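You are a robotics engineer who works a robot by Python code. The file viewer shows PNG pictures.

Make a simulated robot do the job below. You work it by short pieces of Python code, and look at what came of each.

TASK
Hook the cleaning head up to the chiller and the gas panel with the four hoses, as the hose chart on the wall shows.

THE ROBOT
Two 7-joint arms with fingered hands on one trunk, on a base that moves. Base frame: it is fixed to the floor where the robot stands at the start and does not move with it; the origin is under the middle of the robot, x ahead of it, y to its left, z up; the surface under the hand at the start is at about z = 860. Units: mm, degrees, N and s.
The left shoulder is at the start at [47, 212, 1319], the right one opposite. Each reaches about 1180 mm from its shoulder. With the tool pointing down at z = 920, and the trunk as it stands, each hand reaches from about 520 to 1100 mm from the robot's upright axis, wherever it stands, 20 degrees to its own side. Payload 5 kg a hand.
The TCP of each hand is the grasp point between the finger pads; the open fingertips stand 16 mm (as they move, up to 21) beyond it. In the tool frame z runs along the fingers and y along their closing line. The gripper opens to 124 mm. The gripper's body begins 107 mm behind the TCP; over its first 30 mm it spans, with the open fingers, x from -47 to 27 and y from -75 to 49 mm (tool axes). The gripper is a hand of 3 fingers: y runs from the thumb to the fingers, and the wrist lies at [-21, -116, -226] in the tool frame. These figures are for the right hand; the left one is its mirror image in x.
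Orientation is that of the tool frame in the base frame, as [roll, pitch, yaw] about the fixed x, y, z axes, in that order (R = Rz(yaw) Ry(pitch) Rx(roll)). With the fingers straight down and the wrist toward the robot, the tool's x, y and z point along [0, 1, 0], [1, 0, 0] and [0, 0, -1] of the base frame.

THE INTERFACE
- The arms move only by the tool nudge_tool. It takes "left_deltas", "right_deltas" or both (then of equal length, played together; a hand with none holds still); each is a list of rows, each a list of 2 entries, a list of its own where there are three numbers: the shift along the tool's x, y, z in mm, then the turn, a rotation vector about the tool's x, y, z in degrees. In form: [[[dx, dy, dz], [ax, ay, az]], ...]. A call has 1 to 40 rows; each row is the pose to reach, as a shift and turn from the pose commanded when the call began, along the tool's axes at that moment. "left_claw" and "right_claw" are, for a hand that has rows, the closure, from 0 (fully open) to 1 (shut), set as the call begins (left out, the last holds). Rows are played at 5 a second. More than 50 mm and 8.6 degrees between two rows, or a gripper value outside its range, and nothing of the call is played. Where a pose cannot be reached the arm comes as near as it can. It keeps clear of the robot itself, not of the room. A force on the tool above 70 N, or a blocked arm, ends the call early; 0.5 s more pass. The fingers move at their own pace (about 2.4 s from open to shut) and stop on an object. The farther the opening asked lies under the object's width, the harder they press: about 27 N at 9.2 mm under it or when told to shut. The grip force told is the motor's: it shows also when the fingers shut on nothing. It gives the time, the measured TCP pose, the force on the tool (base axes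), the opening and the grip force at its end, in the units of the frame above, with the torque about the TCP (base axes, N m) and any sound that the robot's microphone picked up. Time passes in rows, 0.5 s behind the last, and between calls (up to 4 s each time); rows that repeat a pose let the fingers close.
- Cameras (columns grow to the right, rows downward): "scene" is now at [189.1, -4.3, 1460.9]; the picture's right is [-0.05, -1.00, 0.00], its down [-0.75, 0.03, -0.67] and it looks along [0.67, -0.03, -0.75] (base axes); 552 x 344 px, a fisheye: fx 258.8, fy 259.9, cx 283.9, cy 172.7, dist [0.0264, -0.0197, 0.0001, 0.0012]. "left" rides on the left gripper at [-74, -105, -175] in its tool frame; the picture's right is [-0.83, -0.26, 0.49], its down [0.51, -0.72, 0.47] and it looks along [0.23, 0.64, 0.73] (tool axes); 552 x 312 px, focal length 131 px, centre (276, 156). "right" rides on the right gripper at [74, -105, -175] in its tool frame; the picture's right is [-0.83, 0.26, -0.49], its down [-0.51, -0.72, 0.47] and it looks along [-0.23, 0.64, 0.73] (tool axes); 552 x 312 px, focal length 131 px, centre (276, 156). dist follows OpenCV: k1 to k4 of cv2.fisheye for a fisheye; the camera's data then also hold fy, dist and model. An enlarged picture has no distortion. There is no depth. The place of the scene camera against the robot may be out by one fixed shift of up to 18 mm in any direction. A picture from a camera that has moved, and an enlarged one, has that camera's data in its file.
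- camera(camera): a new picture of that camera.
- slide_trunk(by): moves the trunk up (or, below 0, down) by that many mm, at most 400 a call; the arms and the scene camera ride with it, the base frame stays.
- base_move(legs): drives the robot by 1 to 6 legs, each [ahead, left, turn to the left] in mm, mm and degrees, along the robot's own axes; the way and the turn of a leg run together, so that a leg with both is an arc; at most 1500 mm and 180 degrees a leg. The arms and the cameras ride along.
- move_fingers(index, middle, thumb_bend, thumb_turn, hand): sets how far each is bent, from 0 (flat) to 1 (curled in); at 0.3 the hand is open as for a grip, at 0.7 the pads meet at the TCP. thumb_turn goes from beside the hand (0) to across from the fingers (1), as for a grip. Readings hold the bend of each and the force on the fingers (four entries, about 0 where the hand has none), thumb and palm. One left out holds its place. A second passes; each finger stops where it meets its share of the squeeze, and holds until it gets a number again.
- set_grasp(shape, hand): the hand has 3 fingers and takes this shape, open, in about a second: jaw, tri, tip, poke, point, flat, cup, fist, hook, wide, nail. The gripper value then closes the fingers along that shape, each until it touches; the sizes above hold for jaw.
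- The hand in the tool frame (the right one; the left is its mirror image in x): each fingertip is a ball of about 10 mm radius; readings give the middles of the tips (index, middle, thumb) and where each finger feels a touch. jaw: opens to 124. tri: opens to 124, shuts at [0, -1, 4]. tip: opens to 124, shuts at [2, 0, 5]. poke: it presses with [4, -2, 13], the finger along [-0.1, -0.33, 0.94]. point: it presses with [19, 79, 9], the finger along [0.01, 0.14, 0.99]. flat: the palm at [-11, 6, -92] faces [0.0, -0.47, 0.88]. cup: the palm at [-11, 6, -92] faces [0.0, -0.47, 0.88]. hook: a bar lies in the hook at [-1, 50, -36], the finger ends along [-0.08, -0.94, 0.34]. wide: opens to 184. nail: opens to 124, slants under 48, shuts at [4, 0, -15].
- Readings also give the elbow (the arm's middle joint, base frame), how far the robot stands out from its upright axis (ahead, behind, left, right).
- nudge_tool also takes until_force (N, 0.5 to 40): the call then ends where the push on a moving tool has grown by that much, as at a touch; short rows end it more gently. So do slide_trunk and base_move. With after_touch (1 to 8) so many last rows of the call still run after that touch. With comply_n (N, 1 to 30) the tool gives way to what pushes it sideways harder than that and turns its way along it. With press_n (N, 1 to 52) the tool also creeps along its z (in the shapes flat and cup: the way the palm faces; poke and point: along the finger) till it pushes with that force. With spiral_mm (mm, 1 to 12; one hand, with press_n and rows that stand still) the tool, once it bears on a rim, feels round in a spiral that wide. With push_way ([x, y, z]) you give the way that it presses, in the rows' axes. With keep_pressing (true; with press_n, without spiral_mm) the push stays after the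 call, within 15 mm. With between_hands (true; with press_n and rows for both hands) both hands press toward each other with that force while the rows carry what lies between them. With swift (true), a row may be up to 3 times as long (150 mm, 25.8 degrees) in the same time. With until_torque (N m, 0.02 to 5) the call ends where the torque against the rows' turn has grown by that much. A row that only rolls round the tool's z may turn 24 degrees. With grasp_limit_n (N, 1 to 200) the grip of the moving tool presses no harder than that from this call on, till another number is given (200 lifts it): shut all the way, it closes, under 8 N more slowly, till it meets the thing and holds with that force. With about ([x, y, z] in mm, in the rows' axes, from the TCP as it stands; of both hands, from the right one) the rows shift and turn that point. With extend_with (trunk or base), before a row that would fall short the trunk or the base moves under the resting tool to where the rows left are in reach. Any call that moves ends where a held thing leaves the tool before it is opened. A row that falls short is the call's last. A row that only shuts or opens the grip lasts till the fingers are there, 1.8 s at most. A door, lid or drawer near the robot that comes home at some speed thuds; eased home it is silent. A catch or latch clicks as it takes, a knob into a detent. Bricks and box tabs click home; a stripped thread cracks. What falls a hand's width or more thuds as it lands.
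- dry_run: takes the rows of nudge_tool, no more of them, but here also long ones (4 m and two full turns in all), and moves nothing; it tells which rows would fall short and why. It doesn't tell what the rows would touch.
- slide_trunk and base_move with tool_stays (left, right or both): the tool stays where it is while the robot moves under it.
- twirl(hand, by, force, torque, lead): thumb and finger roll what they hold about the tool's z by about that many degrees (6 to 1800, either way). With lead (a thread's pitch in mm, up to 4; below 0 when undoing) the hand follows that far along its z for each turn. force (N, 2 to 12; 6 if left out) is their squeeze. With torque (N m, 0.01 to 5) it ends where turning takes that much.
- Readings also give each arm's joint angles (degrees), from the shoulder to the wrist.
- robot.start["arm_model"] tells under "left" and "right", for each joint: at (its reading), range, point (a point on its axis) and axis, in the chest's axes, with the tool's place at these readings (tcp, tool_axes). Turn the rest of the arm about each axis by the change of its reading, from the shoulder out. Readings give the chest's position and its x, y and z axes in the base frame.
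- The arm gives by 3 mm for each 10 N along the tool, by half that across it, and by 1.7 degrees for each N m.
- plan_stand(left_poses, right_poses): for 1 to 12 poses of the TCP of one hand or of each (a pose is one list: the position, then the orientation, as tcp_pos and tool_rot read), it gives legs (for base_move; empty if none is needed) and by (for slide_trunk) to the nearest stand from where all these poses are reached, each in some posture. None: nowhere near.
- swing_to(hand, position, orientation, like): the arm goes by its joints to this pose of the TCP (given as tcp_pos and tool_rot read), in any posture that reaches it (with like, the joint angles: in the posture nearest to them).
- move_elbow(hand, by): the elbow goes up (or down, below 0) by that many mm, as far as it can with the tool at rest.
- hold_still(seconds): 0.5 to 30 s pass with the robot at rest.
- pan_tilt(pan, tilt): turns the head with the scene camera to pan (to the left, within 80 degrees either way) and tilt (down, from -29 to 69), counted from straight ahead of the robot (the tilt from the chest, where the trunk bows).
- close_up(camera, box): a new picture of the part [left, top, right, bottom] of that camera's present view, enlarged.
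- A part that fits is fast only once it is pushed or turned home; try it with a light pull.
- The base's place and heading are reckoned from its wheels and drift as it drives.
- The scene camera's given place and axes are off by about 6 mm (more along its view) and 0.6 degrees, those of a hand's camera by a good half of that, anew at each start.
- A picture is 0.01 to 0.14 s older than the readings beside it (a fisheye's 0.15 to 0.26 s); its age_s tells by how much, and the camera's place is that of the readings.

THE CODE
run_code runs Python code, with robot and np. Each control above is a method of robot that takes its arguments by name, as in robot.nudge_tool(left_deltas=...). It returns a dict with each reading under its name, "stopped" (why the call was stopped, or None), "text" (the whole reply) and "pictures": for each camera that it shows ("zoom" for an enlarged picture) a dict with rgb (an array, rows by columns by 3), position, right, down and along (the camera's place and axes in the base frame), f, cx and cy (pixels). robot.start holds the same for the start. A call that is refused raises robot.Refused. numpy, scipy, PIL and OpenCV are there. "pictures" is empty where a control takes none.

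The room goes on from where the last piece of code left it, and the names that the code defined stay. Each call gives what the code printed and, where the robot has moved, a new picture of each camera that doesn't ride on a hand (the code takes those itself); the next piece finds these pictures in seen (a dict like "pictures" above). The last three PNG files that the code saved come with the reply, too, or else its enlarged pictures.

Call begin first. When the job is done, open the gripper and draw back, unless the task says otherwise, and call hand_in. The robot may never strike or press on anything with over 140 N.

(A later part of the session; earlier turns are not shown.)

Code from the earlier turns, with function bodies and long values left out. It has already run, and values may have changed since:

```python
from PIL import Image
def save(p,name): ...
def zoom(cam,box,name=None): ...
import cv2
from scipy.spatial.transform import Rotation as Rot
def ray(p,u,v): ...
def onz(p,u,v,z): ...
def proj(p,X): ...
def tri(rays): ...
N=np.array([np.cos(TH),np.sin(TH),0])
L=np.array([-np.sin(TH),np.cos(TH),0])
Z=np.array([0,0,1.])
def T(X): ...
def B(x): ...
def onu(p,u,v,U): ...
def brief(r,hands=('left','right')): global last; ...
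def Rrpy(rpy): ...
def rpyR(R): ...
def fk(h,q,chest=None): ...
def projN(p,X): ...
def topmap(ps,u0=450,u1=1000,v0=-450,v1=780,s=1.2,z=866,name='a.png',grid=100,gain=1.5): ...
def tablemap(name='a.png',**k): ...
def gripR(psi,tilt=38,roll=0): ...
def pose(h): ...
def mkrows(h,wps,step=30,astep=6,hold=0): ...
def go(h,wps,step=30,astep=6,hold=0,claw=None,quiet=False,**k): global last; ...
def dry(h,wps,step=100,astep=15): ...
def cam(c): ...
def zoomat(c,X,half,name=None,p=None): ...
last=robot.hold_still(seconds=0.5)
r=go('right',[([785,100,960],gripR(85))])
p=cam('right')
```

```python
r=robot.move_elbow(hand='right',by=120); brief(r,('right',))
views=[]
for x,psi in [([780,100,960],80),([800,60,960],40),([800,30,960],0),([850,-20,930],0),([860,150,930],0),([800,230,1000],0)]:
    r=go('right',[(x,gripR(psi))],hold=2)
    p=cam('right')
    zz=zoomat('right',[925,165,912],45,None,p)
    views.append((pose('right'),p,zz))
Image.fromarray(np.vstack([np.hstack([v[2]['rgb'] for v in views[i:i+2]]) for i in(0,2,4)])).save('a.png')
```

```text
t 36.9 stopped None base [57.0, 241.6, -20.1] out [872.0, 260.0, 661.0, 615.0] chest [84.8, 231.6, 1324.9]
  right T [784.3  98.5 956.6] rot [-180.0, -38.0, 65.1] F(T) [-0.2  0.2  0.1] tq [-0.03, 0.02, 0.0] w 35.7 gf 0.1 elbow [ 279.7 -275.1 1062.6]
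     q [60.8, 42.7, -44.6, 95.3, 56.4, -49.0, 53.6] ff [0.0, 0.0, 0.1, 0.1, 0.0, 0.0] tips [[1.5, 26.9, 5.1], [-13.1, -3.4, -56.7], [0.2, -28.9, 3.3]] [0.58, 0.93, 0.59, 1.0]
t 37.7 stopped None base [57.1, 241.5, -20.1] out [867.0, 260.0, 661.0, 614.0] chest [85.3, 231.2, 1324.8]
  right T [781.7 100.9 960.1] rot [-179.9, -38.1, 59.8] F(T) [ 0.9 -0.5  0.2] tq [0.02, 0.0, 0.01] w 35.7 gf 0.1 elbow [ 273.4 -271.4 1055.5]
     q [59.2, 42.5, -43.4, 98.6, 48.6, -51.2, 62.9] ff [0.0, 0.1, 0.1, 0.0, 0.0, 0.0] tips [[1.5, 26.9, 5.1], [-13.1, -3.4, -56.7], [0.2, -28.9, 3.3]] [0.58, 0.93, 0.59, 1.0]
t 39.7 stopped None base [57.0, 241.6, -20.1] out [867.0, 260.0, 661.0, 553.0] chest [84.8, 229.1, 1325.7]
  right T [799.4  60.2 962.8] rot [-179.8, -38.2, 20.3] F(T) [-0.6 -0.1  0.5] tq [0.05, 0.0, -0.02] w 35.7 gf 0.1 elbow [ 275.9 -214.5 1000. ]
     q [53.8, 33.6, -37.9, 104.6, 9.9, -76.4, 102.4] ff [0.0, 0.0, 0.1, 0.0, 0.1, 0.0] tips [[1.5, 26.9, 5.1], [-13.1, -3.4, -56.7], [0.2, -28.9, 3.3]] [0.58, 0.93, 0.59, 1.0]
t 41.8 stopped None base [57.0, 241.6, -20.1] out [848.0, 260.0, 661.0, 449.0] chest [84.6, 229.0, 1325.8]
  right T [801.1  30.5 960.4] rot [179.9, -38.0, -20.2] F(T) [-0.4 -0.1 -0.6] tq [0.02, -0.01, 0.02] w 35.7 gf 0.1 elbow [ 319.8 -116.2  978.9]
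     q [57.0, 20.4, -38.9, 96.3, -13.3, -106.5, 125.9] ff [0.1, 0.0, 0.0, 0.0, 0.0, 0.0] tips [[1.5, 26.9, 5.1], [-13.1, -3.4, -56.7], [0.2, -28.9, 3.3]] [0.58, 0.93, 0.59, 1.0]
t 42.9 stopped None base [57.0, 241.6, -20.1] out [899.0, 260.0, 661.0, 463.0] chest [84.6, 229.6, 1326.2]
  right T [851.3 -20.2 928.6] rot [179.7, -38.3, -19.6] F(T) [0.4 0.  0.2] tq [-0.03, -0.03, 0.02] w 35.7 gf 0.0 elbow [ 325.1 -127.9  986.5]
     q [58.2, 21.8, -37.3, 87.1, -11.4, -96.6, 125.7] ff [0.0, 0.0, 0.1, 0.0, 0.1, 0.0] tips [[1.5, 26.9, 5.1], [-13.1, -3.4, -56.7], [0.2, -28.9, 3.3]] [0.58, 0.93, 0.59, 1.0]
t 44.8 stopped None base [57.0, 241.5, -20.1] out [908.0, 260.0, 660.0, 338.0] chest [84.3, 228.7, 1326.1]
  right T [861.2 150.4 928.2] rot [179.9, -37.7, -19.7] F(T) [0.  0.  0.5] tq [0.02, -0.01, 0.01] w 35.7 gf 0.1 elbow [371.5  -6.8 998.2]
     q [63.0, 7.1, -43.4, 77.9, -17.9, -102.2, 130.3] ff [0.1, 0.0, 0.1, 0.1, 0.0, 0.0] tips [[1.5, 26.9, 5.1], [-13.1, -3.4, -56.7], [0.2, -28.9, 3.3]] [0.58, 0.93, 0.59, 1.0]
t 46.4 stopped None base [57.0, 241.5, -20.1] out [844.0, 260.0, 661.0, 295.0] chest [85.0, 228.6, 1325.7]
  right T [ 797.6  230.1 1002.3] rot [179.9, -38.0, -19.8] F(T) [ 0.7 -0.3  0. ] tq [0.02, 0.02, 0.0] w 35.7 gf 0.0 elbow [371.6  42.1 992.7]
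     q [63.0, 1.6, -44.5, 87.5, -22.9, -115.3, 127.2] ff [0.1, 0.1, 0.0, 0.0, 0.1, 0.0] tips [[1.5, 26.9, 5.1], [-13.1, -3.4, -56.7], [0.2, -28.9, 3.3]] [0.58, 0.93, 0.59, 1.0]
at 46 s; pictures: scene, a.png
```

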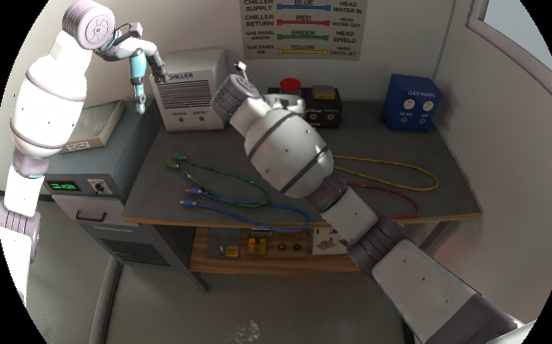

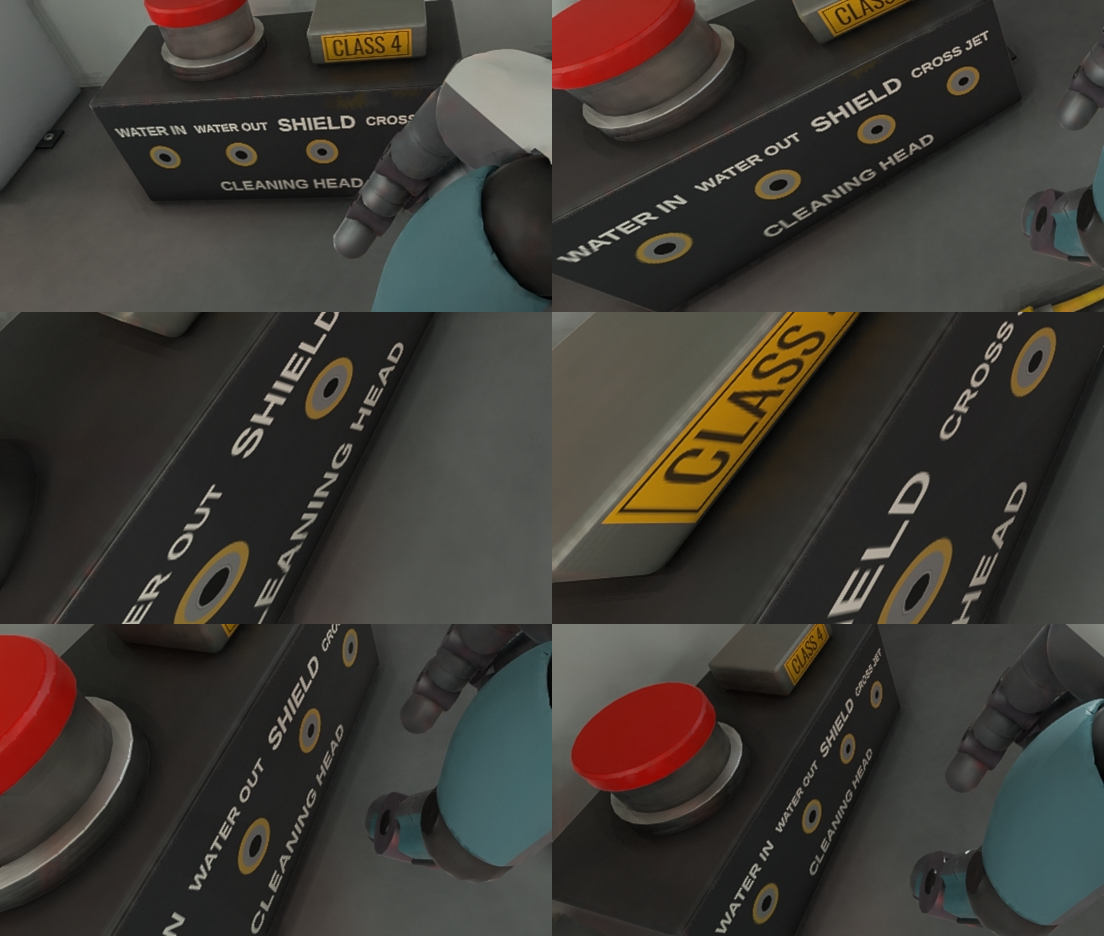

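```python
from scipy.optimize import least_squares
def rectface(p,c,half=22,s=6):
    g=(np.arange(2*half*s)-half*s+0.5)/s
    Zg,Vg=np.meshgrid(c[2]-g,c[1]-g,indexing='ij')
    X=c[0]*N+Vg[...,None]*L+Zg[...,None]*Z
    a,b=projN(p,X)
    return cv2.remap(np.ascontiguousarray(p['rgb']),np.nan_to_num(a,nan=-9).astype(np.float32),np.nan_to_num(b,nan=-9).astype(np.float32),cv2.INTER_LINEAR),Vg,Zg
def findport(p,c,half=22):
    im,Vg,Zg=rectface(p,c,half)
    f=im.astype(float); y=(f[...,0]-f[...,2])/(f.sum(-1)+30)
    y=cv2.GaussianBlur(y,(0,0),1.5)
    thr=0.5*(np.percentile(y,97)+max(np.median(y),0))
    m=(y>thr).astype(np.uint8)
    n,lab,st,_=cv2.connectedComponentsWithStats(m)
    k=1+np.argmax(st[1:,4]); m=lab==k
    v,z=Vg[m],Zg[m]
    r=least_squares(lambda x:np.hypot(v-x[0],z-x[1])-x[2],[v.mean(),z.mean(),10],loss='soft_l1')
    cc=np.array([c[0],r.x[0],r.x[1]])
    return cc,proj(p,B(cc)),r.x[2],np.sqrt(np.mean(r.fun**2)),im
man={0:{'WI':(165,157),'WO':(241,154),'SH':(322,151)},1:{'WI':(112,248),'WO':(226,184),'SH':(324,129),'CJ':(411,80)},2:{'WO':(213,273),'SH':(330,76)},3:{'SH':(365,276),'CJ':(483,49)},4:{'WO':(255,222),'SH':(311,107),'CJ':(351,24)},5:{'WI':(214,279),'WO':(260,193),'SH':(296,125),'CJ':(325,70)}}
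obs=[];tiles=[]
for i in man:
    for k,q in man[i].items():
        c=T(onu(views[i][2],*q,921))
        cc,px,rad,rms,im=findport(views[i][2],c,18)
        print(i,k,c,cc,px,round(rad,1),round(rms,2)); obs.append((views[i][2],k,px,views[i][0])); tiles.append(im)
Image.fromarray(np.vstack([np.hstack(tiles[i:i+6]) for i in (0,6,12)])).save('a.png')
for k in ['WI','WO','SH','CJ']:
    X,e=tri([ray(p,*px) for p,kk,px,_ in obs if kk==k]); print(k,T(X),e)
```

```text
0 WI [921.  254.7 920.4] [921.  254.8 920.3] [164.9 157.1] 11.0 1.37
0 WO [921.  192.1 920.7] [921.  192.1 920.4] [241.1 154.2] 11.0 1.34
0 SH [921.  129.1 920.7] [921.  129.3 920.4] [321.7 151.3] 11.0 1.33
1 WI [921.  259.  916.7] [921.  258.8 916.6] [112.6 247.8] 10.9 1.16
1 WO [921.  195.2 917.1] [921.  195.3 916.9] [226.  184.2] 11.0 1.21
1 SH [921.  131.9 917.4] [921.  131.7 917.2] [324.4 129. ] 11.1 1.26
1 CJ [921.   67.7 918. ] [921.   67.9 917.5] [410.9  80.6] 11.2 1.31
2 WO [921.  197.7 915.6] [921.  197.6 915.2] [214.  272.6] 10.8 1.07
2 SH [921.  134.  914.8] [921.  133.7 915.3] [329.9  75. ] 11.0 1.12
3 SH [921.  133.8 915.6] [921.  134.4 915.2] [364. 279.] 10.9 1.05
3 CJ [921.   70.2 914.6] [921.   70.1 915.1] [482.4  48.5] 11.1 1.1
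4 WO [921.  197.4 912.9] [921.  197.3 913.8] [254.4 221.2] 11.2 1.19
4 SH [921.  131.9 912.5] [921.  132.4 914. ] [310.  106.1] 11.4 1.34
4 CJ [921.   65.9 912.7] [921.   67.  914.3] [349.9  23.5] 11.5 1.51
5 WI [921.  262.6 915.5] [921.  262.6 915.9] [213.7 278.7] 11.2 1.32
5 WO [921.  198.9 914.7] [921.  198.6 915.7] [259.7 191.9] 11.3 1.47
5 SH [921.  134.2 914.4] [921.  134.4 915.5] [295.4 124.3] 11.5 1.62
5 CJ [921.   68.5 914.2] [921.   69.9 915.3] [324.1  70.1] 11.7 1.7
WI [925.3 260.8 913.1] [2.9, 0.8, 2.2]
WO [923.  196.6 914.2] [4.1, 0.7, 1.7, 2.0, 1.2]
SH [921.7 132.8 915.7] [4.1, 1.2, 1.2, 1.8, 1.4, 1.5]
CJ [920.7  69.2 916.2] [1.8, 1.0, 0.8, 1.1]
at 46 s; pictures: a.png
```

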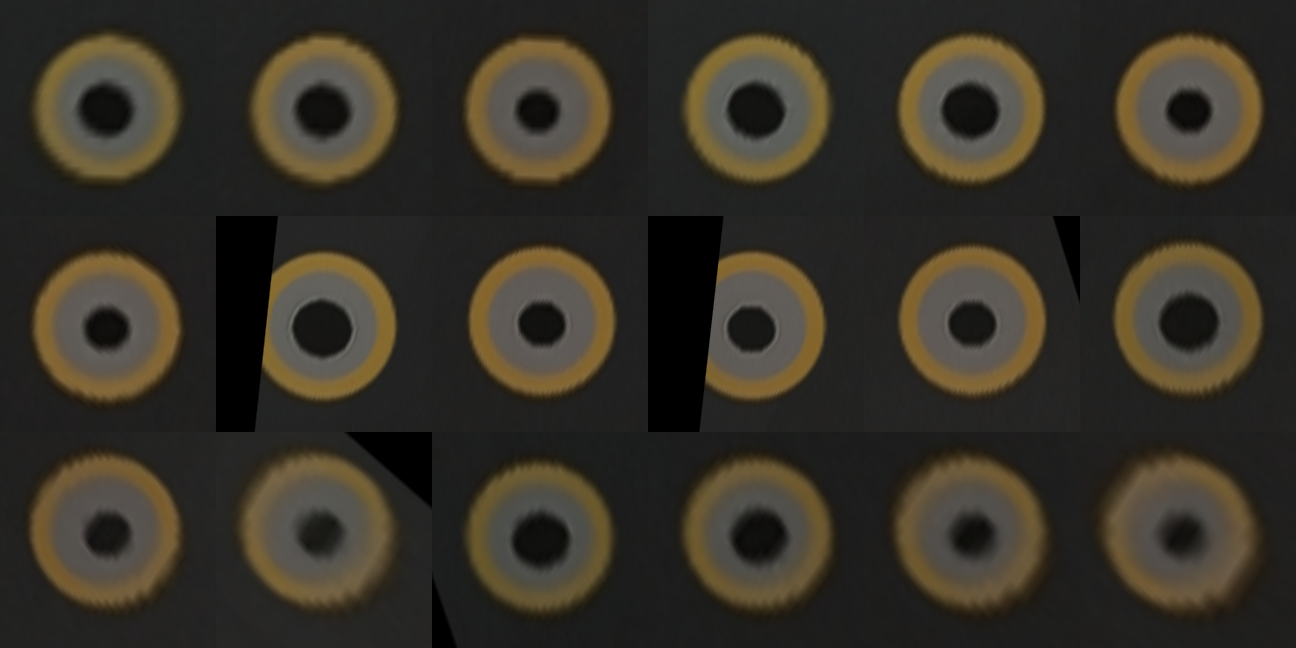

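```python
def corr(p,x):
    # correction in the camera's own axes: shift x[:3], turn x[3:6] (deg)
    C=np.stack([p['right'],p['down'],p['along']],1)
    U_,_,Vt=np.linalg.svd(C); C=U_@Vt
    C2=C@Rot.from_rotvec(np.radians(x[3:6])).as_matrix()
    q=dict(p); q['position']=p['position']+C@x[:3]; q['right'],q['down'],q['along']=C2.T
    return q
idx={'WI':0,'WO':1,'SH':2,'CJ':3}
def res(x):
    out=[]
    for p,k,px,_ in obs:
        P=B([x[6]+x[10]*idx[k],x[7]-x[9]*idx[k],x[8]])
        o,d=ray(corr(p,x),*px); out+=list(np.cross(P-o,d)/0.4)
    out+=list(x[:3]/3)+list(x[3:6]/0.35)
    return np.array(out)
s=least_squares(res,[0,0,0,0,0,0,922,262,914,64,0]); 
np.set_printoptions(precision=2)
print(s.x,np.sqrt(np.mean(s.fun[:-6]**2))*0.4); print(np.sqrt(np.diag(np.linalg.inv(s.jac.T@s.jac))))
print((s.fun[:-6]*0.4).reshape(-1,3))
for v in views:
    X,R=v[0]; print(R.T@(v[1]['position']-X), R.T@v[1]['along'], v[1]['f'],v[2]['f'])
```

```text
[ -5.22   0.41  -0.52   0.12   0.05   0.14 925.6  263.47 917.13  64.05  -0.18] 0.3158722407612966
[0.72 2.13 2.18 0.11 0.1  0.11 0.37 0.43 3.05 0.12 0.15]
[[-0.13 -0.15 -0.24]
 [-0.12 -0.19 -0.17]
 [-0.12 -0.15 -0.12]
 [ 0.01  0.53  0.16]
 [ 0.24  0.24  0.26]
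 [ 0.33 -0.06  0.34]
 [ 0.15 -0.24  0.25]
 [-0.69  0.15 -0.55]
 [-0.4  -0.05 -0.27]
 [ 0.07 -0.33  0.04]
 [ 0.13 -0.36  0.17]
 [ 0.29  0.64 -0.17]
 [-0.04  0.52 -0.41]
 [-0.63  0.54 -0.71]
 [ 0.18 -0.35  0.26]
 [ 0.29 -0.3   0.34]
 [ 0.28 -0.26  0.34]
 [ 0.09 -0.14  0.19]]
[  72.32 -103.99 -175.79] [-0.23  0.64  0.73] 131.4 455.4
[  74.33 -103.99 -173.63] [-0.23  0.64  0.73] 131.4 455.4
[  72.95 -104.21 -174.53] [-0.23  0.64  0.73] 131.4 455.4
[  74.12 -103.81 -174.94] [-0.23  0.64  0.73] 131.4 455.4
[  72.93 -103.98 -176.62] [-0.23  0.64  0.73] 131.4 455.4
[  73.95 -104.87 -172.73] [-0.24  0.64  0.73] 131.4 455.4
at 46 s; pictures: none, as the robot has not moved
```

```python
pairs=[(v[0],v[1]) for v in views]
PORT={k:np.array([925.6-0.18*i,263.47-64.05*i,916.]) for k,i in idx.items()}
PORT['AR']=np.array([925.,-224,916]);PORT['AIR']=np.array([925.,-309,916])
XC=s.x[:6].copy()
def shoot(keys,half=32):
    p=cam('right'); pairs.append((pose('right'),p)); tl=[]
    for k in keys:
        zz=zoomat('right',PORT[k],half//2+8,None,p)
        cc,px,rad,rms,im=findport(corr(zz,XC),PORT[k],20)
        print(k,cc,round(rad,1),round(rms,2)); tl.append(im)
        if 10<rad<12 and rms<1.8: obs.append((zz,k,px,pose('right')))
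    return tl
tiles=[]
for x,psi,t,ro,keys in [([760,60,960],10,65,0,['WO','SH','CJ']),([770,20,960],30,55,30,['WI','WO','SH','CJ']),([770,0,950],40,10,0,['WI','WO','SH','CJ']),([760,0,980],20,45,-25,['WO','SH','CJ'])]:
    r=go('right',[(x,gripR(psi,t,ro))],hold=2)
    tiles+=shoot(keys)
tiles+=[tiles[0]*0]*(-len(tiles)%5)
Image.fromarray(np.vstack([np.hstack(tiles[i:i+5]) for i in range(0,len(tiles),5)])).save('a.png')
```

```text
t 48.5 stopped None base [57.1, 241.6, -20.1] out [814.0, 260.0, 661.0, 499.0] chest [84.7, 229.1, 1325.8]
  right T [761.09  60.68 959.1 ] rot [-179.2, -65.0, -10.6] F(T) [ 0.32 -0.31  0.3 ] tq [-0.03, -0.02, 0.01] w 35.7 gf 0.1 elbow [ 219.43 -165.49  931.9 ]
     q [43.2, 27.0, -41.7, 108.9, -29.3, -84.1, 143.8] ff [0.0, 0.1, 0.1, 0.0, 0.0, 0.0] tips [[1.5, 26.9, 5.1], [-13.1, -3.4, -56.7], [0.2, -28.9, 3.3]] [0.58, 0.93, 0.59, 1.0]
WO [925.42 198.51 917.  ] 10.8 0.96
SH [925.24 134.52 917.09] 10.8 0.98
CJ [925.06  70.2  917.22] 10.9 1.01
t 50.4 stopped None base [57.0, 241.6, -20.1] out [828.0, 260.0, 661.0, 598.0] chest [85.2, 229.5, 1325.2]
  right T [769.68  19.34 961.5 ] rot [-134.7, -45.3, -26.0] F(T) [0.56 0.52 0.4 ] tq [0.03, 0.03, 0.02] w 35.7 gf 0.0 elbow [ 209.17 -257.9   992.4 ]
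     q [45.0, 39.3, -28.0, 108.4, 26.7, -69.0, 127.6] ff [0.1, 0.0, 0.1, 0.0, 0.1, 0.0] tips [[1.5, 26.9, 5.1], [-13.1, -3.4, -56.7], [0.2, -28.9, 3.3]] [0.58, 0.93, 0.59, 1.0]
WI [925.6  261.14 918.09] 10.8 1.05
WO [925.42 197.59 918.31] 10.8 1.05
SH [925.24 133.98 918.51] 10.8 1.05
CJ [925.06  70.15 918.74] 10.9 1.04
t 53.0 stopped None base [57.0, 241.6, -20.1] out [843.0, 260.0, 661.0, 583.0] chest [84.7, 229.1, 1325.6]
  right T [768.55  -1.06 950.3 ] rot [-179.9, -9.9, 20.3] F(T) [ 0.48 -0.15  0.2 ] tq [0.01, 0.01, 0.0] w 35.7 gf 0.1 elbow [ 325.11 -244.43 1081.6 ]
     q [68.1, 38.4, -51.6, 99.9, 22.4, -96.9, 92.5] ff [0.1, 0.0, 0.0, 0.0, 0.0, 0.1] tips [[1.5, 26.9, 5.1], [-13.1, -3.4, -56.7], [0.2, -28.9, 3.3]] [0.58, 0.93, 0.59, 1.0]
WI [925.6  265.99 915.53] 10.6 0.9
WO [925.42 202.09 915.93] 10.7 0.93
SH [925.24 138.21 916.29] 10.7 0.95
CJ [925.06  74.21 916.66] 10.8 0.97
t 55.2 stopped None base [57.0, 241.6, -20.1] out [819.0, 260.0, 661.0, 589.0] chest [85.0, 229.2, 1326.0]
  right T [761.39  -0.36 978.3 ] rot [146.2, -39.7, 23.4] F(T) [-0.33  0.62  0.9 ] tq [0.01, 0.01, 0.04] w 35.7 gf 0.1 elbow [ 269.44 -254.27 1031.8 ]
     q [57.6, 40.3, -58.4, 110.2, -22.1, -92.2, 125.3] ff [0.0, 0.1, 0.1, 0.0, 0.0, 0.1] tips [[1.5, 26.9, 5.1], [-13.1, -3.4, -56.7], [0.2, -28.9, 3.3]] [0.58, 0.93, 0.59, 1.0]
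WO [925.42 200.46 915.52] 10.7 0.92
SH [925.24 136.66 915.82] 10.7 0.94
CJ [925.06  72.61 916.1 ] 10.8 0.97
at 55 s; pictures: scene, a.png
```

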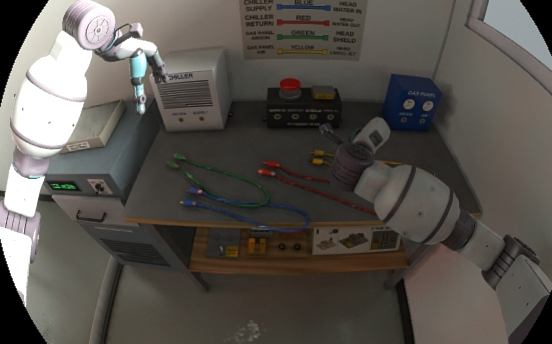

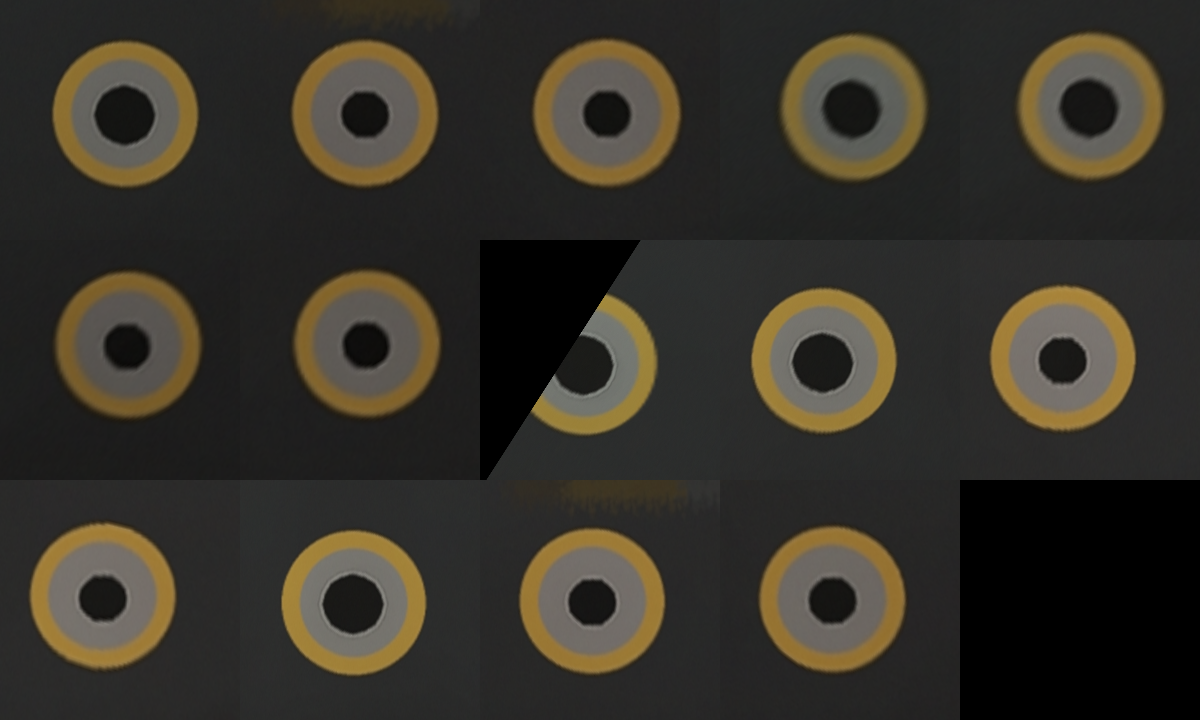

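```python
s=least_squares(res,[0,0,0,0,0,0,922,262,914,64,0]); 
print(s.x,np.sqrt(np.mean(s.fun[:-6]**2))*0.4); print(np.sqrt(np.diag(np.linalg.inv(s.jac.T@s.jac))))
XC=s.x[:6].copy()
for k,i in idx.items(): PORT[k]=np.array([s.x[6]+s.x[10]*i,s.x[7]-s.x[9]*i,s.x[8]])
def camC(p):
    C=np.stack([p['right'],p['down'],p['along']],1); U_,_,Vt=np.linalg.svd(C); return U_@Vt
tm=np.array([R.T@(p['position']-X) for (X,R),p in pairs]); print(tm.mean(0),tm.std(0))
Rm=Rot.from_matrix([R.T@camC(p) for (X,R),p in pairs]); print(Rm.mean().as_matrix().T.round(4).tolist(), np.degrees((Rm.mean().inv()*Rm).as_rotvec()).std(0))
print((s.fun[:-6]*0.4).reshape(-1,3)[18:])
print(robot.hold_still(seconds=0.5)['right_tcp_pos'],robot.hold_still(seconds=0.5)['right_tcp_pos'],cam('right')['position'],cam('right')['position'])
```

```text
[ -3.92  -0.48   2.65  -0.27   0.08   0.16 925.11 261.8  914.99  63.81  -0.3 ] 0.42964055513795646
[0.44 0.5  0.37 0.07 0.07 0.07 0.29 0.33 0.28 0.09 0.11]
[  73.52 -104.81 -174.78] [0.68 0.9  1.08]
[[-0.8296, 0.262, -0.4931], [-0.5079, -0.7212, 0.4712], [-0.2322, 0.6413, 0.7313]] [0.12 0.07 0.08]
[[-0.31 -0.1  -0.47]
 [-0.32 -0.06 -0.46]
 [-0.42 -0.01 -0.58]
 [ 0.19 -0.34  0.01]
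 [ 0.18 -0.48 -0.01]
 [ 0.16 -0.62  0.03]
 [ 0.03 -0.76  0.02]
 [ 0.28  0.17  0.36]
 [ 0.55  0.01  0.53]
 [ 0.78 -0.13  0.69]
 [ 0.82 -0.22  0.72]
 [-0.04  0.13 -0.09]
 [ 0.09  0.05  0.11]
 [ 0.11  0.02  0.14]]
[715.6, -259.3, 978.2] [715.6, -259.3, 978.2] [ 643.8  -88.5 1091.7] [ 643.8  -88.5 1091.7]
at 56 s; pictures: scene
```

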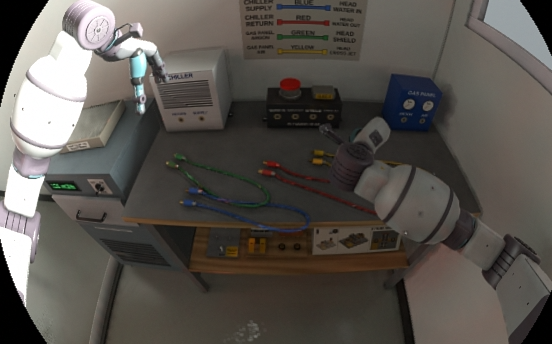

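```python
TM=np.array([73.7,-104.9,-174.9]); RM=Rm.mean().as_matrix()
def hpose(p):
    R=camC(p)@RM.T; return p['position']-R@TM,R
def pose(h):
    if h=='right': return hpose(cam('right'))
    return np.array(last[h+'_tcp_pos'],float),Rrpy(last[h+'_tool_rot'])
def brief(r,hands=('left','right')):
    global last
    last=r
    print('t',r['clock'],'stopped',r['stopped'],'base',r['robot x, y, heading'],'out',r['stands out'], r.get('sound',''))
    for h in hands:
        print(' ',h,'T',T(r[h+'_tcp_pos']).round(1),'F(T)',T(r[h+'_contact_force']).round(1),'tq',r[h+'_wrist_torque'],'w',r[h+'_width'],'gf',r[h+'_gripper_force'],'elbow',T(r[h+'_elbow']).round(0),'q',r[h+'_joint angles'])
    extra=[k for k in r if k not in robot.start]
    if extra: print('  extra',{k:r[k] for k in extra})
obs_head=list(obs); obs=[]
tiles=[]
r=go('right',[([790,-100,970],gripR(0))],hold=2)
r=go('right',[([800,-200,960],gripR(0))],hold=2)
tiles+=shoot(['AR','AIR'])
Image.fromarray(np.hstack(tiles)).save('a.png'); save(cam('right'),'b.png')
```

```text
t 58.0 stopped None base [57.0, 241.6, -20.1] out [837.0, 260.0, 661.0, 579.0] 
  right T [787.  -99.3 972. ] F(T) [-0.7 -0.4  0.7] tq [0.01, -0.01, 0.01] w 35.7 gf 0.0 elbow [ 289. -237. 1030.] q [58.0, 37.2, -40.7, 101.0, 1.3, -101.2, 129.9]
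  extra {'left_mean force': [-0.2, -0.58, -0.27], 'right_mean force': [0.0, -0.46, 0.16], "right joints allow a turn about the tool's z of": [50.0, -360.0]}
t 59.4 stopped None base [57.0, 241.6, -20.1] out [849.0, 260.0, 661.0, 624.0] 
  right T [ 799.1 -199.   958.4] F(T) [ 0.1  0.4 -0.1] tq [0.0, -0.03, -0.01] w 35.7 gf 0.0 elbow [ 254. -283. 1047.] q [55.7, 43.7, -37.0, 96.8, 4.6, -91.5, 127.7]
  extra {'left_mean force': [-0.22, -0.32, 0.03], 'right_mean force': [0.17, -0.47, -0.19], "right joints allow a turn about the tool's z of": [70.0, -360.0]}
AR [ 925.   -223.45  910.8 ] 10.6 0.81
AIR [ 925.   -309.26  910.02] 10.6 0.86
at 59 s; pictures: scene, a.png, b.png
```

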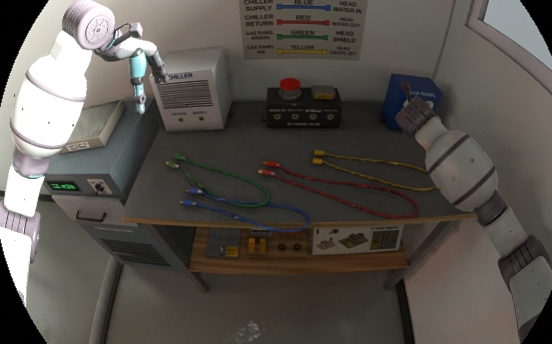

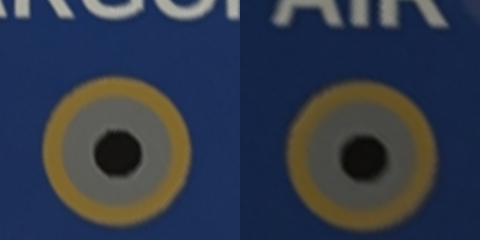

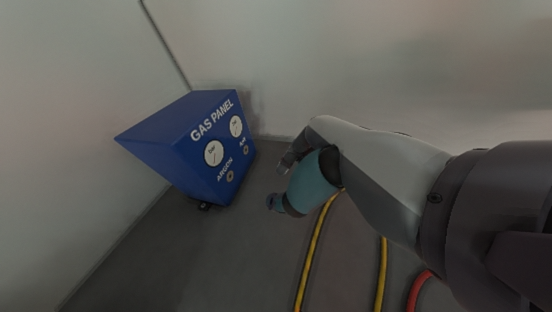

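```python
def brief(r,hands=('left','right')):
    global last
    last=r
    print('t',r['clock'],'stopped',r['stopped'],'base',T(r['robot x, y, heading'])[:2].round(0),'out',r['stands out'])
    for h in hands:
        print(' ',h,'T',T(r[h+'_tcp_pos']).round(1),'F(T)',T(r.get(h+'_mean force',r[h+'_contact_force'])).round(1),'tq',r[h+'_wrist_torque'],'w',r[h+'_width'],'gf',r[h+'_gripper_force'],'elbow',T(r[h+'_elbow']).round(0),'q',np.round(r[h+'_joint angles']).astype(int))
    extra=[k for k in r if k not in robot.start and 'mean force' not in k and 'joints allow' not in k]
    if extra: print('  extra',{k:r[k] for k in extra})
r=robot.base_move(legs=[[40,110,0]]); brief(r)
obs=[];tiles=[]
for x,psi,t in [([800,-160,970],0,38),([840,-300,950],0,38),([790,-230,960],20,45),([860,-230,940],0,38)]:
    r=go('right',[(x,gripR(psi,t))],hold=2)
    tiles+=shoot(['AR','AIR'])
for k in ['AR','AIR']:
    X,e=tri([ray(corr(p,XC),*px) for p,kk,px,_ in obs if kk==k]); print(k,T(X),e); PORT[k]=T(X)
Image.fromarray(np.vstack([np.hstack(tiles[:4]),np.hstack(tiles[4:])])).save('a.png'); save(cam('right'),'b.png')
```

```text
t 61.2 stopped None base [ 15. 358.] out [849.0, 260.0, 659.0, 625.0]
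  left T [ 719.1  671.  1180.5] F(T) [ 0.6 -0.8 -0.2] tq [0.01, -0.03, 0.01] w 123.5 gf 0.0 elbow [ 335.  920. 1137.] q [  69   49  -24  114   51 -100   34]
  right T [837.5 -88.5 959.8] F(T) [-0.9  0.1 -0.5] tq [0.02, 0.0, 0.03] w 35.7 gf 0.1 elbow [ 297. -173. 1048.] q [ 56  44 -37  97   5 -92 128]
t 63.1 stopped None base [ 15. 359.] out [811.0, 260.0, 661.0, 672.0]
  right T [ 799.8 -159.4  968.9] F(T) [ 0.   0.3 -0.1] tq [-0.02, 0.03, -0.02] w 35.7 gf 0.0 elbow [ 243. -220. 1071.] q [ 50  52 -32 100  10 -88 127]
AR [ 925.   -227.16  910.61] 10.6 0.84
AIR [ 925.   -313.82  909.81] 10.6 0.9
t 65.0 stopped None base [ 15. 359.] out [855.0, 260.0, 661.0, 710.0]
  right T [ 842.7 -299.6  947.6] F(T) [ 0.5 -0.2  0. ] tq [0.0, -0.03, -0.03] w 35.7 gf 0.1 elbow [ 247. -233. 1088.] q [ 53  54 -30  82  14 -71 119]
AR [ 925.   -222.41  910.34] 10.7 0.81
AIR [ 925.   -308.53  909.55] 10.7 0.82
t 66.6 stopped None base [ 15. 359.] out [810.0, 260.0, 661.0, 730.0]
  right T [ 788.2 -230.9  959.8] F(T) [0.1 0.2 0.1] tq [0.02, -0.01, -0.02] w 35.7 gf 0.0 elbow [ 155. -287. 1132.] q [ 38  66 -27  98  20 -53 121]
AR [ 925.   -222.65  913.23] 10.6 0.8
AIR [ 925.   -307.92  912.8 ] 10.6 0.81
t 68.0 stopped None base [ 15. 359.] out [870.0, 260.0, 661.0, 653.0]
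  right T [ 857.7 -230.6  941.8] F(T) [ 0.2 -0.3  0.3] tq [0.0, -0.01, 0.0] w 35.7 gf 0.0 elbow [ 272. -205. 1073.] q [ 55  49 -32  85  10 -77 122]
AR [ 925.   -224.19  909.12] 10.8 0.83
AIR [ 925.   -311.35  908.11] 10.7 0.89
AR [ 920.35 -221.28  917.76] [0.9, 0.4, 0.1, 1.0]
AIR [ 919.88 -304.35  917.72] [1.0, 0.4, 0.2, 1.0]
at 68 s; pictures: scene, a.png, b.png
```

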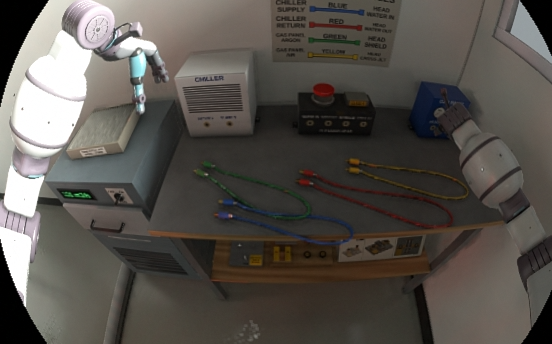

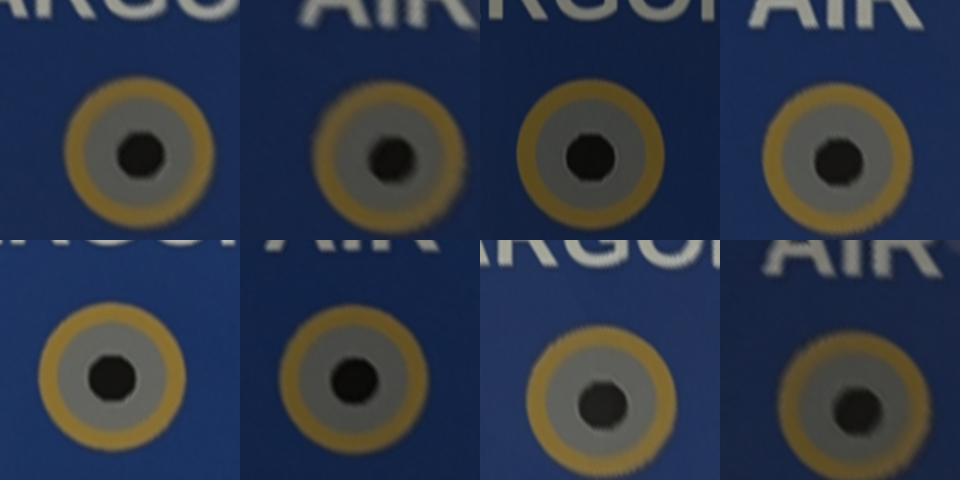

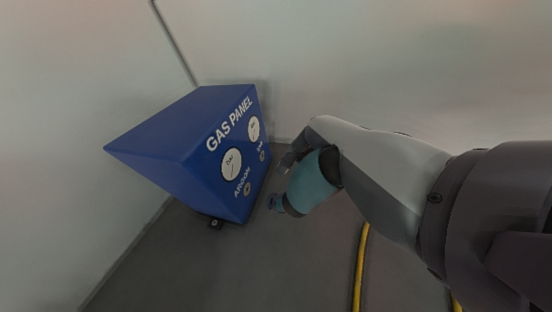

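```python
obs_gas=list(obs)
r=go('right',[([820,-100,960],gripR(20)),([840,100,930],gripR(85))],hold=1,claw=0.78)
r=go('right',[([840,100,885],gripR(85))],hold=2)
r=go('right',[([840,100,865],gripR(85))],step=1.5,until_force=3)
X,R=pose('right'); tips=np.array(r['right_fingertips'])
print('TCP',T(X),'tips',[T(X+R@t) for t in tips], r['right_finger forces']); print(r['text'][-600:])
zoomat('scene',[840,90,890],30,'a.png')
```

```text
t 71.9 stopped None base [ 15. 359.] out [886.0, 260.0, 661.0, 658.0]
  right T [840.5  98.8 930.3] F(T) [-0.7  0.6 -0.3] tq [0.01, -0.01, 0.03] w 28.7 gf 0.0 elbow [ 300. -207. 1106.] q [ 64  51 -50  87  73 -41  39]
t 72.8 stopped None base [ 15. 359.] out [887.0, 260.0, 661.0, 646.0]
  right T [841.5 101.  885.2] F(T) [ 0.3 -0.7 -0.3] tq [-0.01, -0.01, -0.01] w 28.7 gf 0.0 elbow [ 297. -201. 1086.] q [ 61  49 -50  84  74 -37  37]
t 74.8 stopped stopped in row 7 (right hand): the force on the tool changed by as much as was asked; the commanded pose now lies on the row's line, as far along as the tool got base [ 15. 359.] out [885.0, 260.0, 661.0, 646.0]
  right T [838.5 100.8 876.5] F(T) [ 0.9 -0.5  1.4] tq [0.0, 0.01, 0.03] w 27.3 gf 0.1 elbow [ 295. -197. 1085.] q [ 61  49 -50  83  74 -37  36]
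  extra {'right_touch': [None, None, [-7.6, -27.3, 15.9]], 'stopped in row 7 (right hand)': "the force on the tool changed by as much as was asked; the commanded pose now lies on the row's line, as far along as the tool got"}
TCP [839.52  99.56 877.18] tips [array([862.87, 102.42, 874.78]), array([832.11,  54.67, 913.62]), array([815.77, 103.62, 873.78])] [0.0, 0.0, 0.0, 0.0, 1.1, 0.1]
gles: [60.7, 48.7, -50.3, 83.4, 73.7, -36.9, 36.1]
right_elbow: [210.2, -285.8, 1085.4]
right joints allow a turn about the tool's z of: [160.0, -100.0]
trunk travel left (down, up): [-505.0, 58.0]
robot x, y, heading: [136.3, 332.0, -20.3]
stands out: [885.0, 260.0, 661.0, 646.0]
chest position: [159.1, 321.9, 1325.7]
chest axes: [[0.888, -0.3297, -0.3205], [0.3481, 0.9375, 0.0], [0.3004, -0.1116, 0.9473]]
head pan, tilt: [0.1, 48.1]
stopped in row 7 (right hand): the force on the tool changed by as much as was asked; the commanded pose now lies on the row's line, as far along as the tool got
at 75 s; pictures: scene, a.png
```

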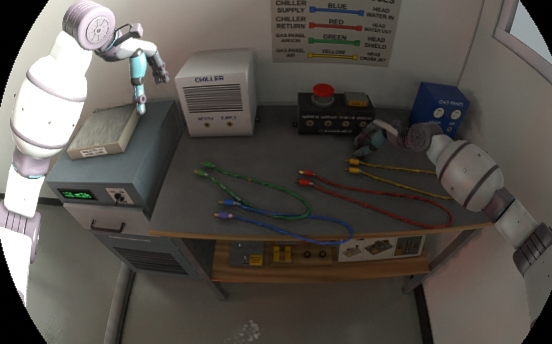

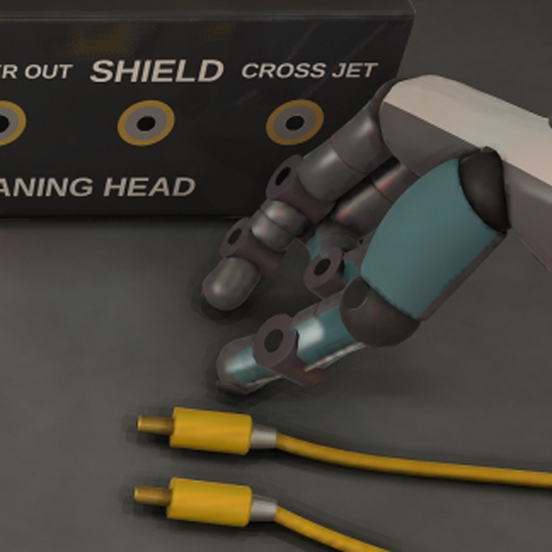

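```python
def plugmap(c,z=870,half=50,s=6,name='a.png',hw=28,camname='right'):
    zz=zoomat(camname,[c[0],c[1],z],hw)
    if camname=='right': zz=corr(zz,XC)
    return topmap([zz],c[0]-half,c[0]+half,c[1]-half,c[1]+half,s=s,z=z,name=name,grid=10,gain=1.3),zz
r=go('right',[([840,100,915],gripR(85)),([790,60,925],gripR(87))],hold=2)
m1,zz1=plugmap([772,122],name=None)
m2,zz2=plugmap([772,122],name=None,camname='scene',hw=20)
Image.fromarray(np.hstack([m1,m2])).save('a.png'); save(zz1,'b.png')
```

```text
t 76.4 stopped None base [ 15. 359.] out [838.0, 260.0, 661.0, 690.0]
  right T [791.7  60.9 923.3] F(T) [-0.1 -0.3  0.4] tq [0.0, -0.03, 0.02] w 26.9 gf 0.0 elbow [ 250. -243. 1114.] q [ 58  57 -47  92  80 -39  33]
at 76 s; pictures: scene, a.png, b.png
```

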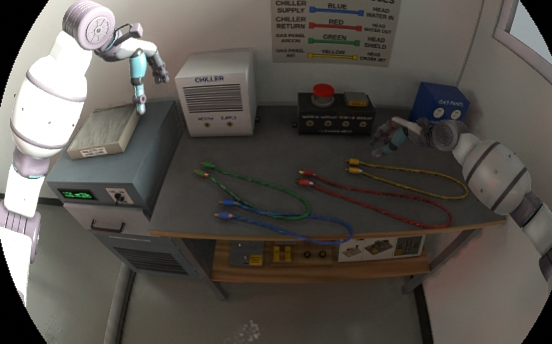

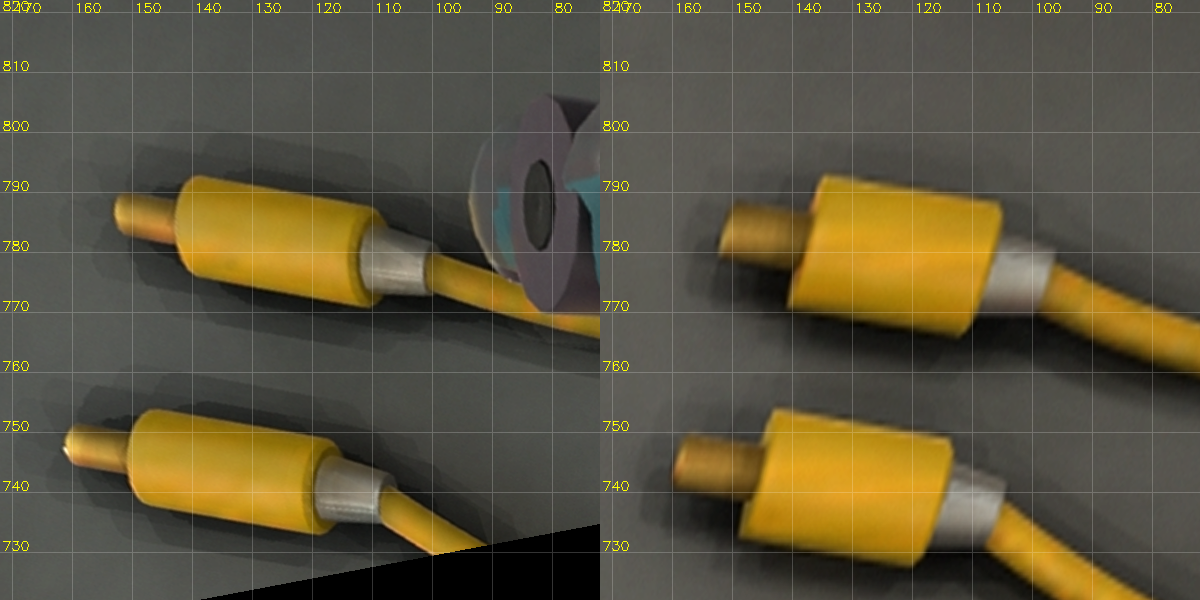

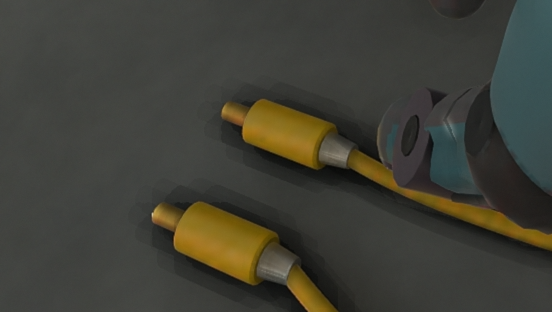

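```python
def dvec(psi): return np.array([np.cos(np.radians(psi)),np.sin(np.radians(psi)),0])
def settle(x,R,tol=0.5,n=2):
    for i in range(n):
        X,R0=pose('right')
        e=np.linalg.norm(T(X)-x); a=np.degrees(Rot.from_matrix(R0.T@R).magnitude())
        if e<tol and a<0.5: break
        go('right',[(x,R)],hold=1,quiet=True)
    X,R0=pose('right'); print('at',T(X).round(1),'err',(T(X)-x).round(1))
def state():
    X,R=pose('right'); r=last
    print('TCP',T(X).round(1),'tips',[T(X+R@np.array(t)).round(1) for t in r['right_fingertips']],'ff',r['right_finger forces'],'touch',r.get('right_touch'))
    return X,R
def descend(c,psi,tilt=38,roll=4,side=0,back=6.6,claw=0.82):
    d=dvec(psi); rt=np.array([d[1],-d[0],0])
    x=np.array([c[0],c[1],0])-back*d+side*rt
    R=gripR(psi,tilt,roll)
    go('right',[(x+[0,0,910],R)],hold=2,claw=claw,quiet=True)
    settle(x+[0,0,898],R)
    r=go('right',[(x+[0,0,871],R)],step=2,until_force=2.5)
    state()
descend([782.6,126.6],79.4,side=1)
za=zoomat('right',[782,126,870],22); zb=zoomat('scene',[782,120,880],22)
save(za,'a.png');save(zb,'b.png')
```

```text
at [783.  121.3 899.1] err [0.6 1.4 1.1]
t 83.4 stopped stopped in row 14 (right hand): the force on the tool changed by as much as was asked; the commanded pose now lies on the row's line, as far along as the tool got base [ 15. 359.] out [823.0, 260.0, 661.0, 673.0]
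  right T [779.3 117.5 876.9] F(T) [-0.5 -0.1  0.8] tq [-0.02, -0.06, 0.0] w 21.0 gf 0.0 elbow [ 255. -222. 1088.] q [ 56  53 -50  96  60 -40  58]
  extra {'right_touch': [[-5.1, 21.0, 15.4], None, None], 'stopped in row 14 (right hand)': "the force on the tool changed by as much as was asked; the commanded pose now lies on the row's line, as far along as the tool got"}
TCP [778.7 117.5 876.8] tips [array([798.3, 118.3, 873.2]), array([769.6,  73.1, 913.5]), array([756.6, 123.5, 874.9])] ff [0.7, 0.0, 0.1, 0.0, 0.1, 0.1] touch [[-5.1, 21.0, 15.4], None, None]
at 84 s; pictures: scene, a.png, b.png
```

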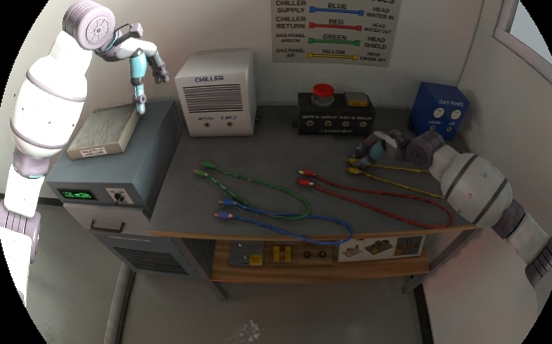

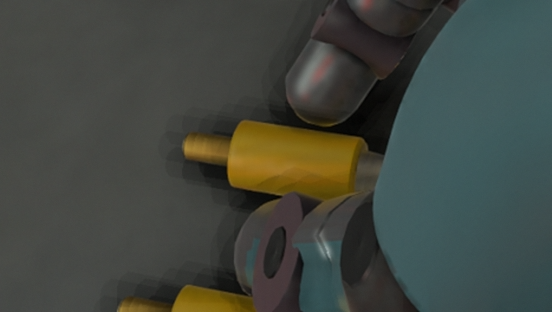

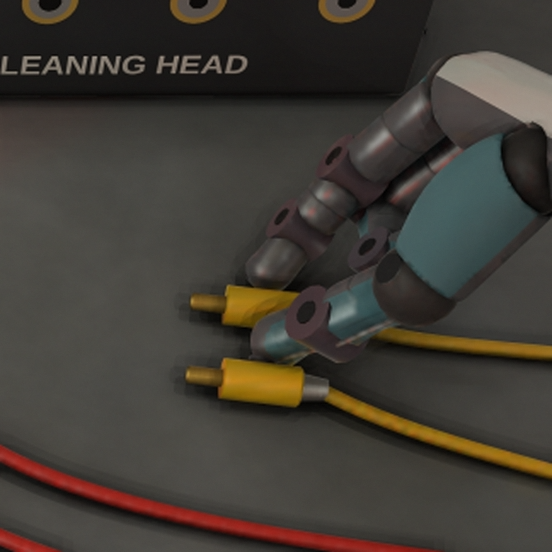

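```python
def rel(dx,rv=None,n=None,hold=2,claw=None,quiet=False,about=None,**k):
    # relative move in table axes from the commanded pose
    global last
    X,R=pose('right'); d=R.T@B(dx); a=R.T@B(rv) if rv is not None else np.zeros(3)
    n=n or max(1,int(np.ceil(max(np.linalg.norm(d)/20,np.linalg.norm(a)/5))))
    rows=[[(d*i/n).tolist(),(a*i/n).tolist()] for i in range(1,n+1)]; rows+=[rows[-1]]*hold
    if claw is not None: k['right_claw']=claw
    if about is not None: k['about']=[float(v) for v in about]
    r=robot.nudge_tool(right_deltas=rows,**k); last=r
    if not quiet: brief(r,('right',))
    elif r['stopped']: print('STOPPED',r['stopped'])
    return r
rel([3.5,1.5,0.5]); state()
rel([0,0,0],hold=5,claw=1.0,grasp_limit_n=10); state()
za=zoomat('right',[782,126,870],22); zb=zoomat('scene',[782,120,880],22)
save(za,'a.png');save(zb,'b.png')
```

```text
t 84.3 stopped None base [ 15. 359.] out [828.0, 260.0, 661.0, 671.0]
  right T [783.5 118.3 877. ] F(T) [ 0.7  0.6 -0.4] tq [0.02, -0.01, 0.02] w 22.4 gf 0.1 elbow [ 260. -219. 1086.] q [ 56  53 -50  95  60 -40  57]
TCP [783.3 119.2 877.3] tips [array([804.2, 120.3, 873.2]), array([774.1,  74.9, 914.1]), array([761.1, 125.3, 875.4])] ff [0.0, 0.1, 0.1, 0.0, 0.0, 0.0] touch None
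t 86.5 stopped None base [ 15. 359.] out [823.0, 260.0, 661.0, 671.0]
  right T [783.6 118.2 877.1] F(T) [-0.1  0.1  0.4] tq [0.01, 0.02, -0.01] w 11.6 gf 10.1 elbow [ 260. -219. 1086.] q [ 56  53 -50  95  60 -40  57]
  extra {'right_touch': [[0.8, 7.7, 6.6], None, [-1.1, -5.6, 5.0]]}
TCP [783.3 119.2 877.3] tips [array([798.1, 120.9, 874.5]), array([772.9,  66.4, 925.8]), array([770. , 123.7, 875.7])] ff [7.1, 0.1, 0.0, 0.1, 7.4, 0.0] touch [[0.8, 7.7, 6.6], None, [-1.1, -5.6, 5.0]]
at 87 s; pictures: scene, a.png, b.png
```

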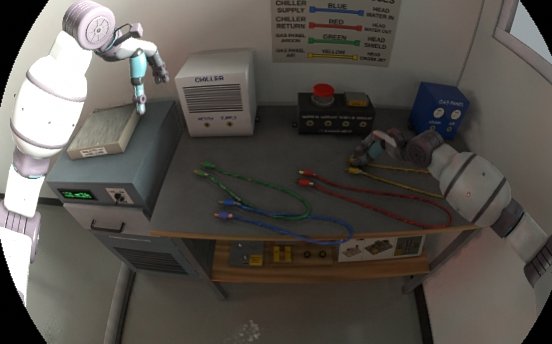

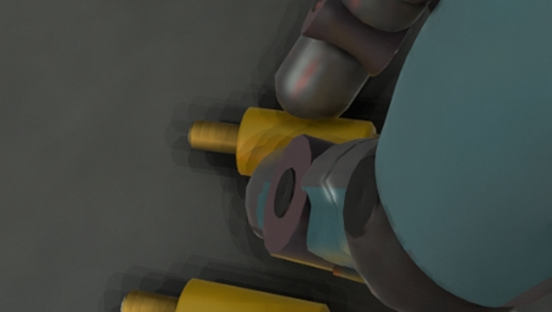

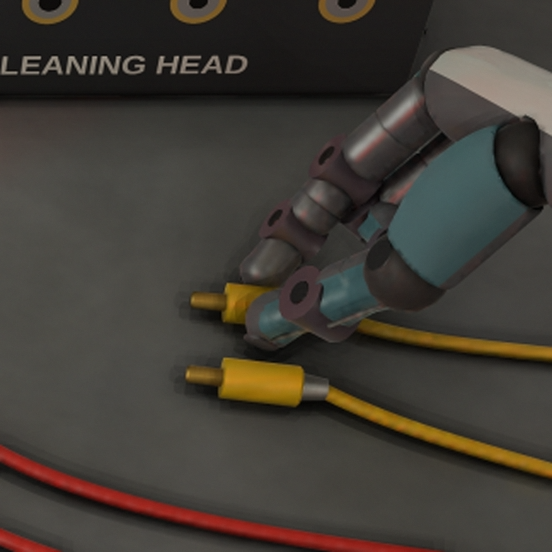

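```python
rel([0,0,0],hold=3,claw=0.83,quiet=True)
rel([0,0,-1.5],hold=2); state()
rel([0,0,-1.5],hold=2); state()
```

```text
t 89.6 stopped None base [ 15. 359.] out [825.0, 260.0, 661.0, 670.0]
  right T [782.7 119.6 876.8] F(T) [ 0.  -0.1  1.3] tq [-0.01, -0.06, -0.02] w 19.2 gf 0.1 elbow [ 264. -219. 1087.] q [ 56  53 -50  95  60 -40  57]
  extra {'right_touch': [[-4.9, 21.1, 16.0], None, None]}
TCP [783.8 119.8 876.3] tips [array([804. , 121.4, 872.4]), array([773.8,  77.2, 913.5]), array([763.6, 125.3, 874.4])] ff [2.5, 0.1, 0.1, 0.1, 0.0, 0.0] touch [[-4.9, 21.1, 16.0], None, None]
t 90.6 stopped None base [ 15. 359.] out [828.0, 260.0, 661.0, 670.0]
  right T [783.  119.7 876.2] F(T) [-1.1  0.4  3.3] tq [0.01, -0.06, -0.01] w 22.5 gf 0.1 elbow [ 264. -221. 1084.] q [ 56  53 -50  95  60 -40  57]
  extra {'right_touch': [[-4.8, 20.4, 15.8], None, None]}
TCP [783.2 120.  875.5] tips [array([803.4, 121.6, 871.6]), array([773.3,  77.4, 912.7]), array([763. , 125.4, 873.6])] ff [3.0, 0.0, 0.1, 0.0, 0.0, 0.1] touch [[-4.8, 20.4, 15.8], None, None]
at 91 s; pictures: scene
```

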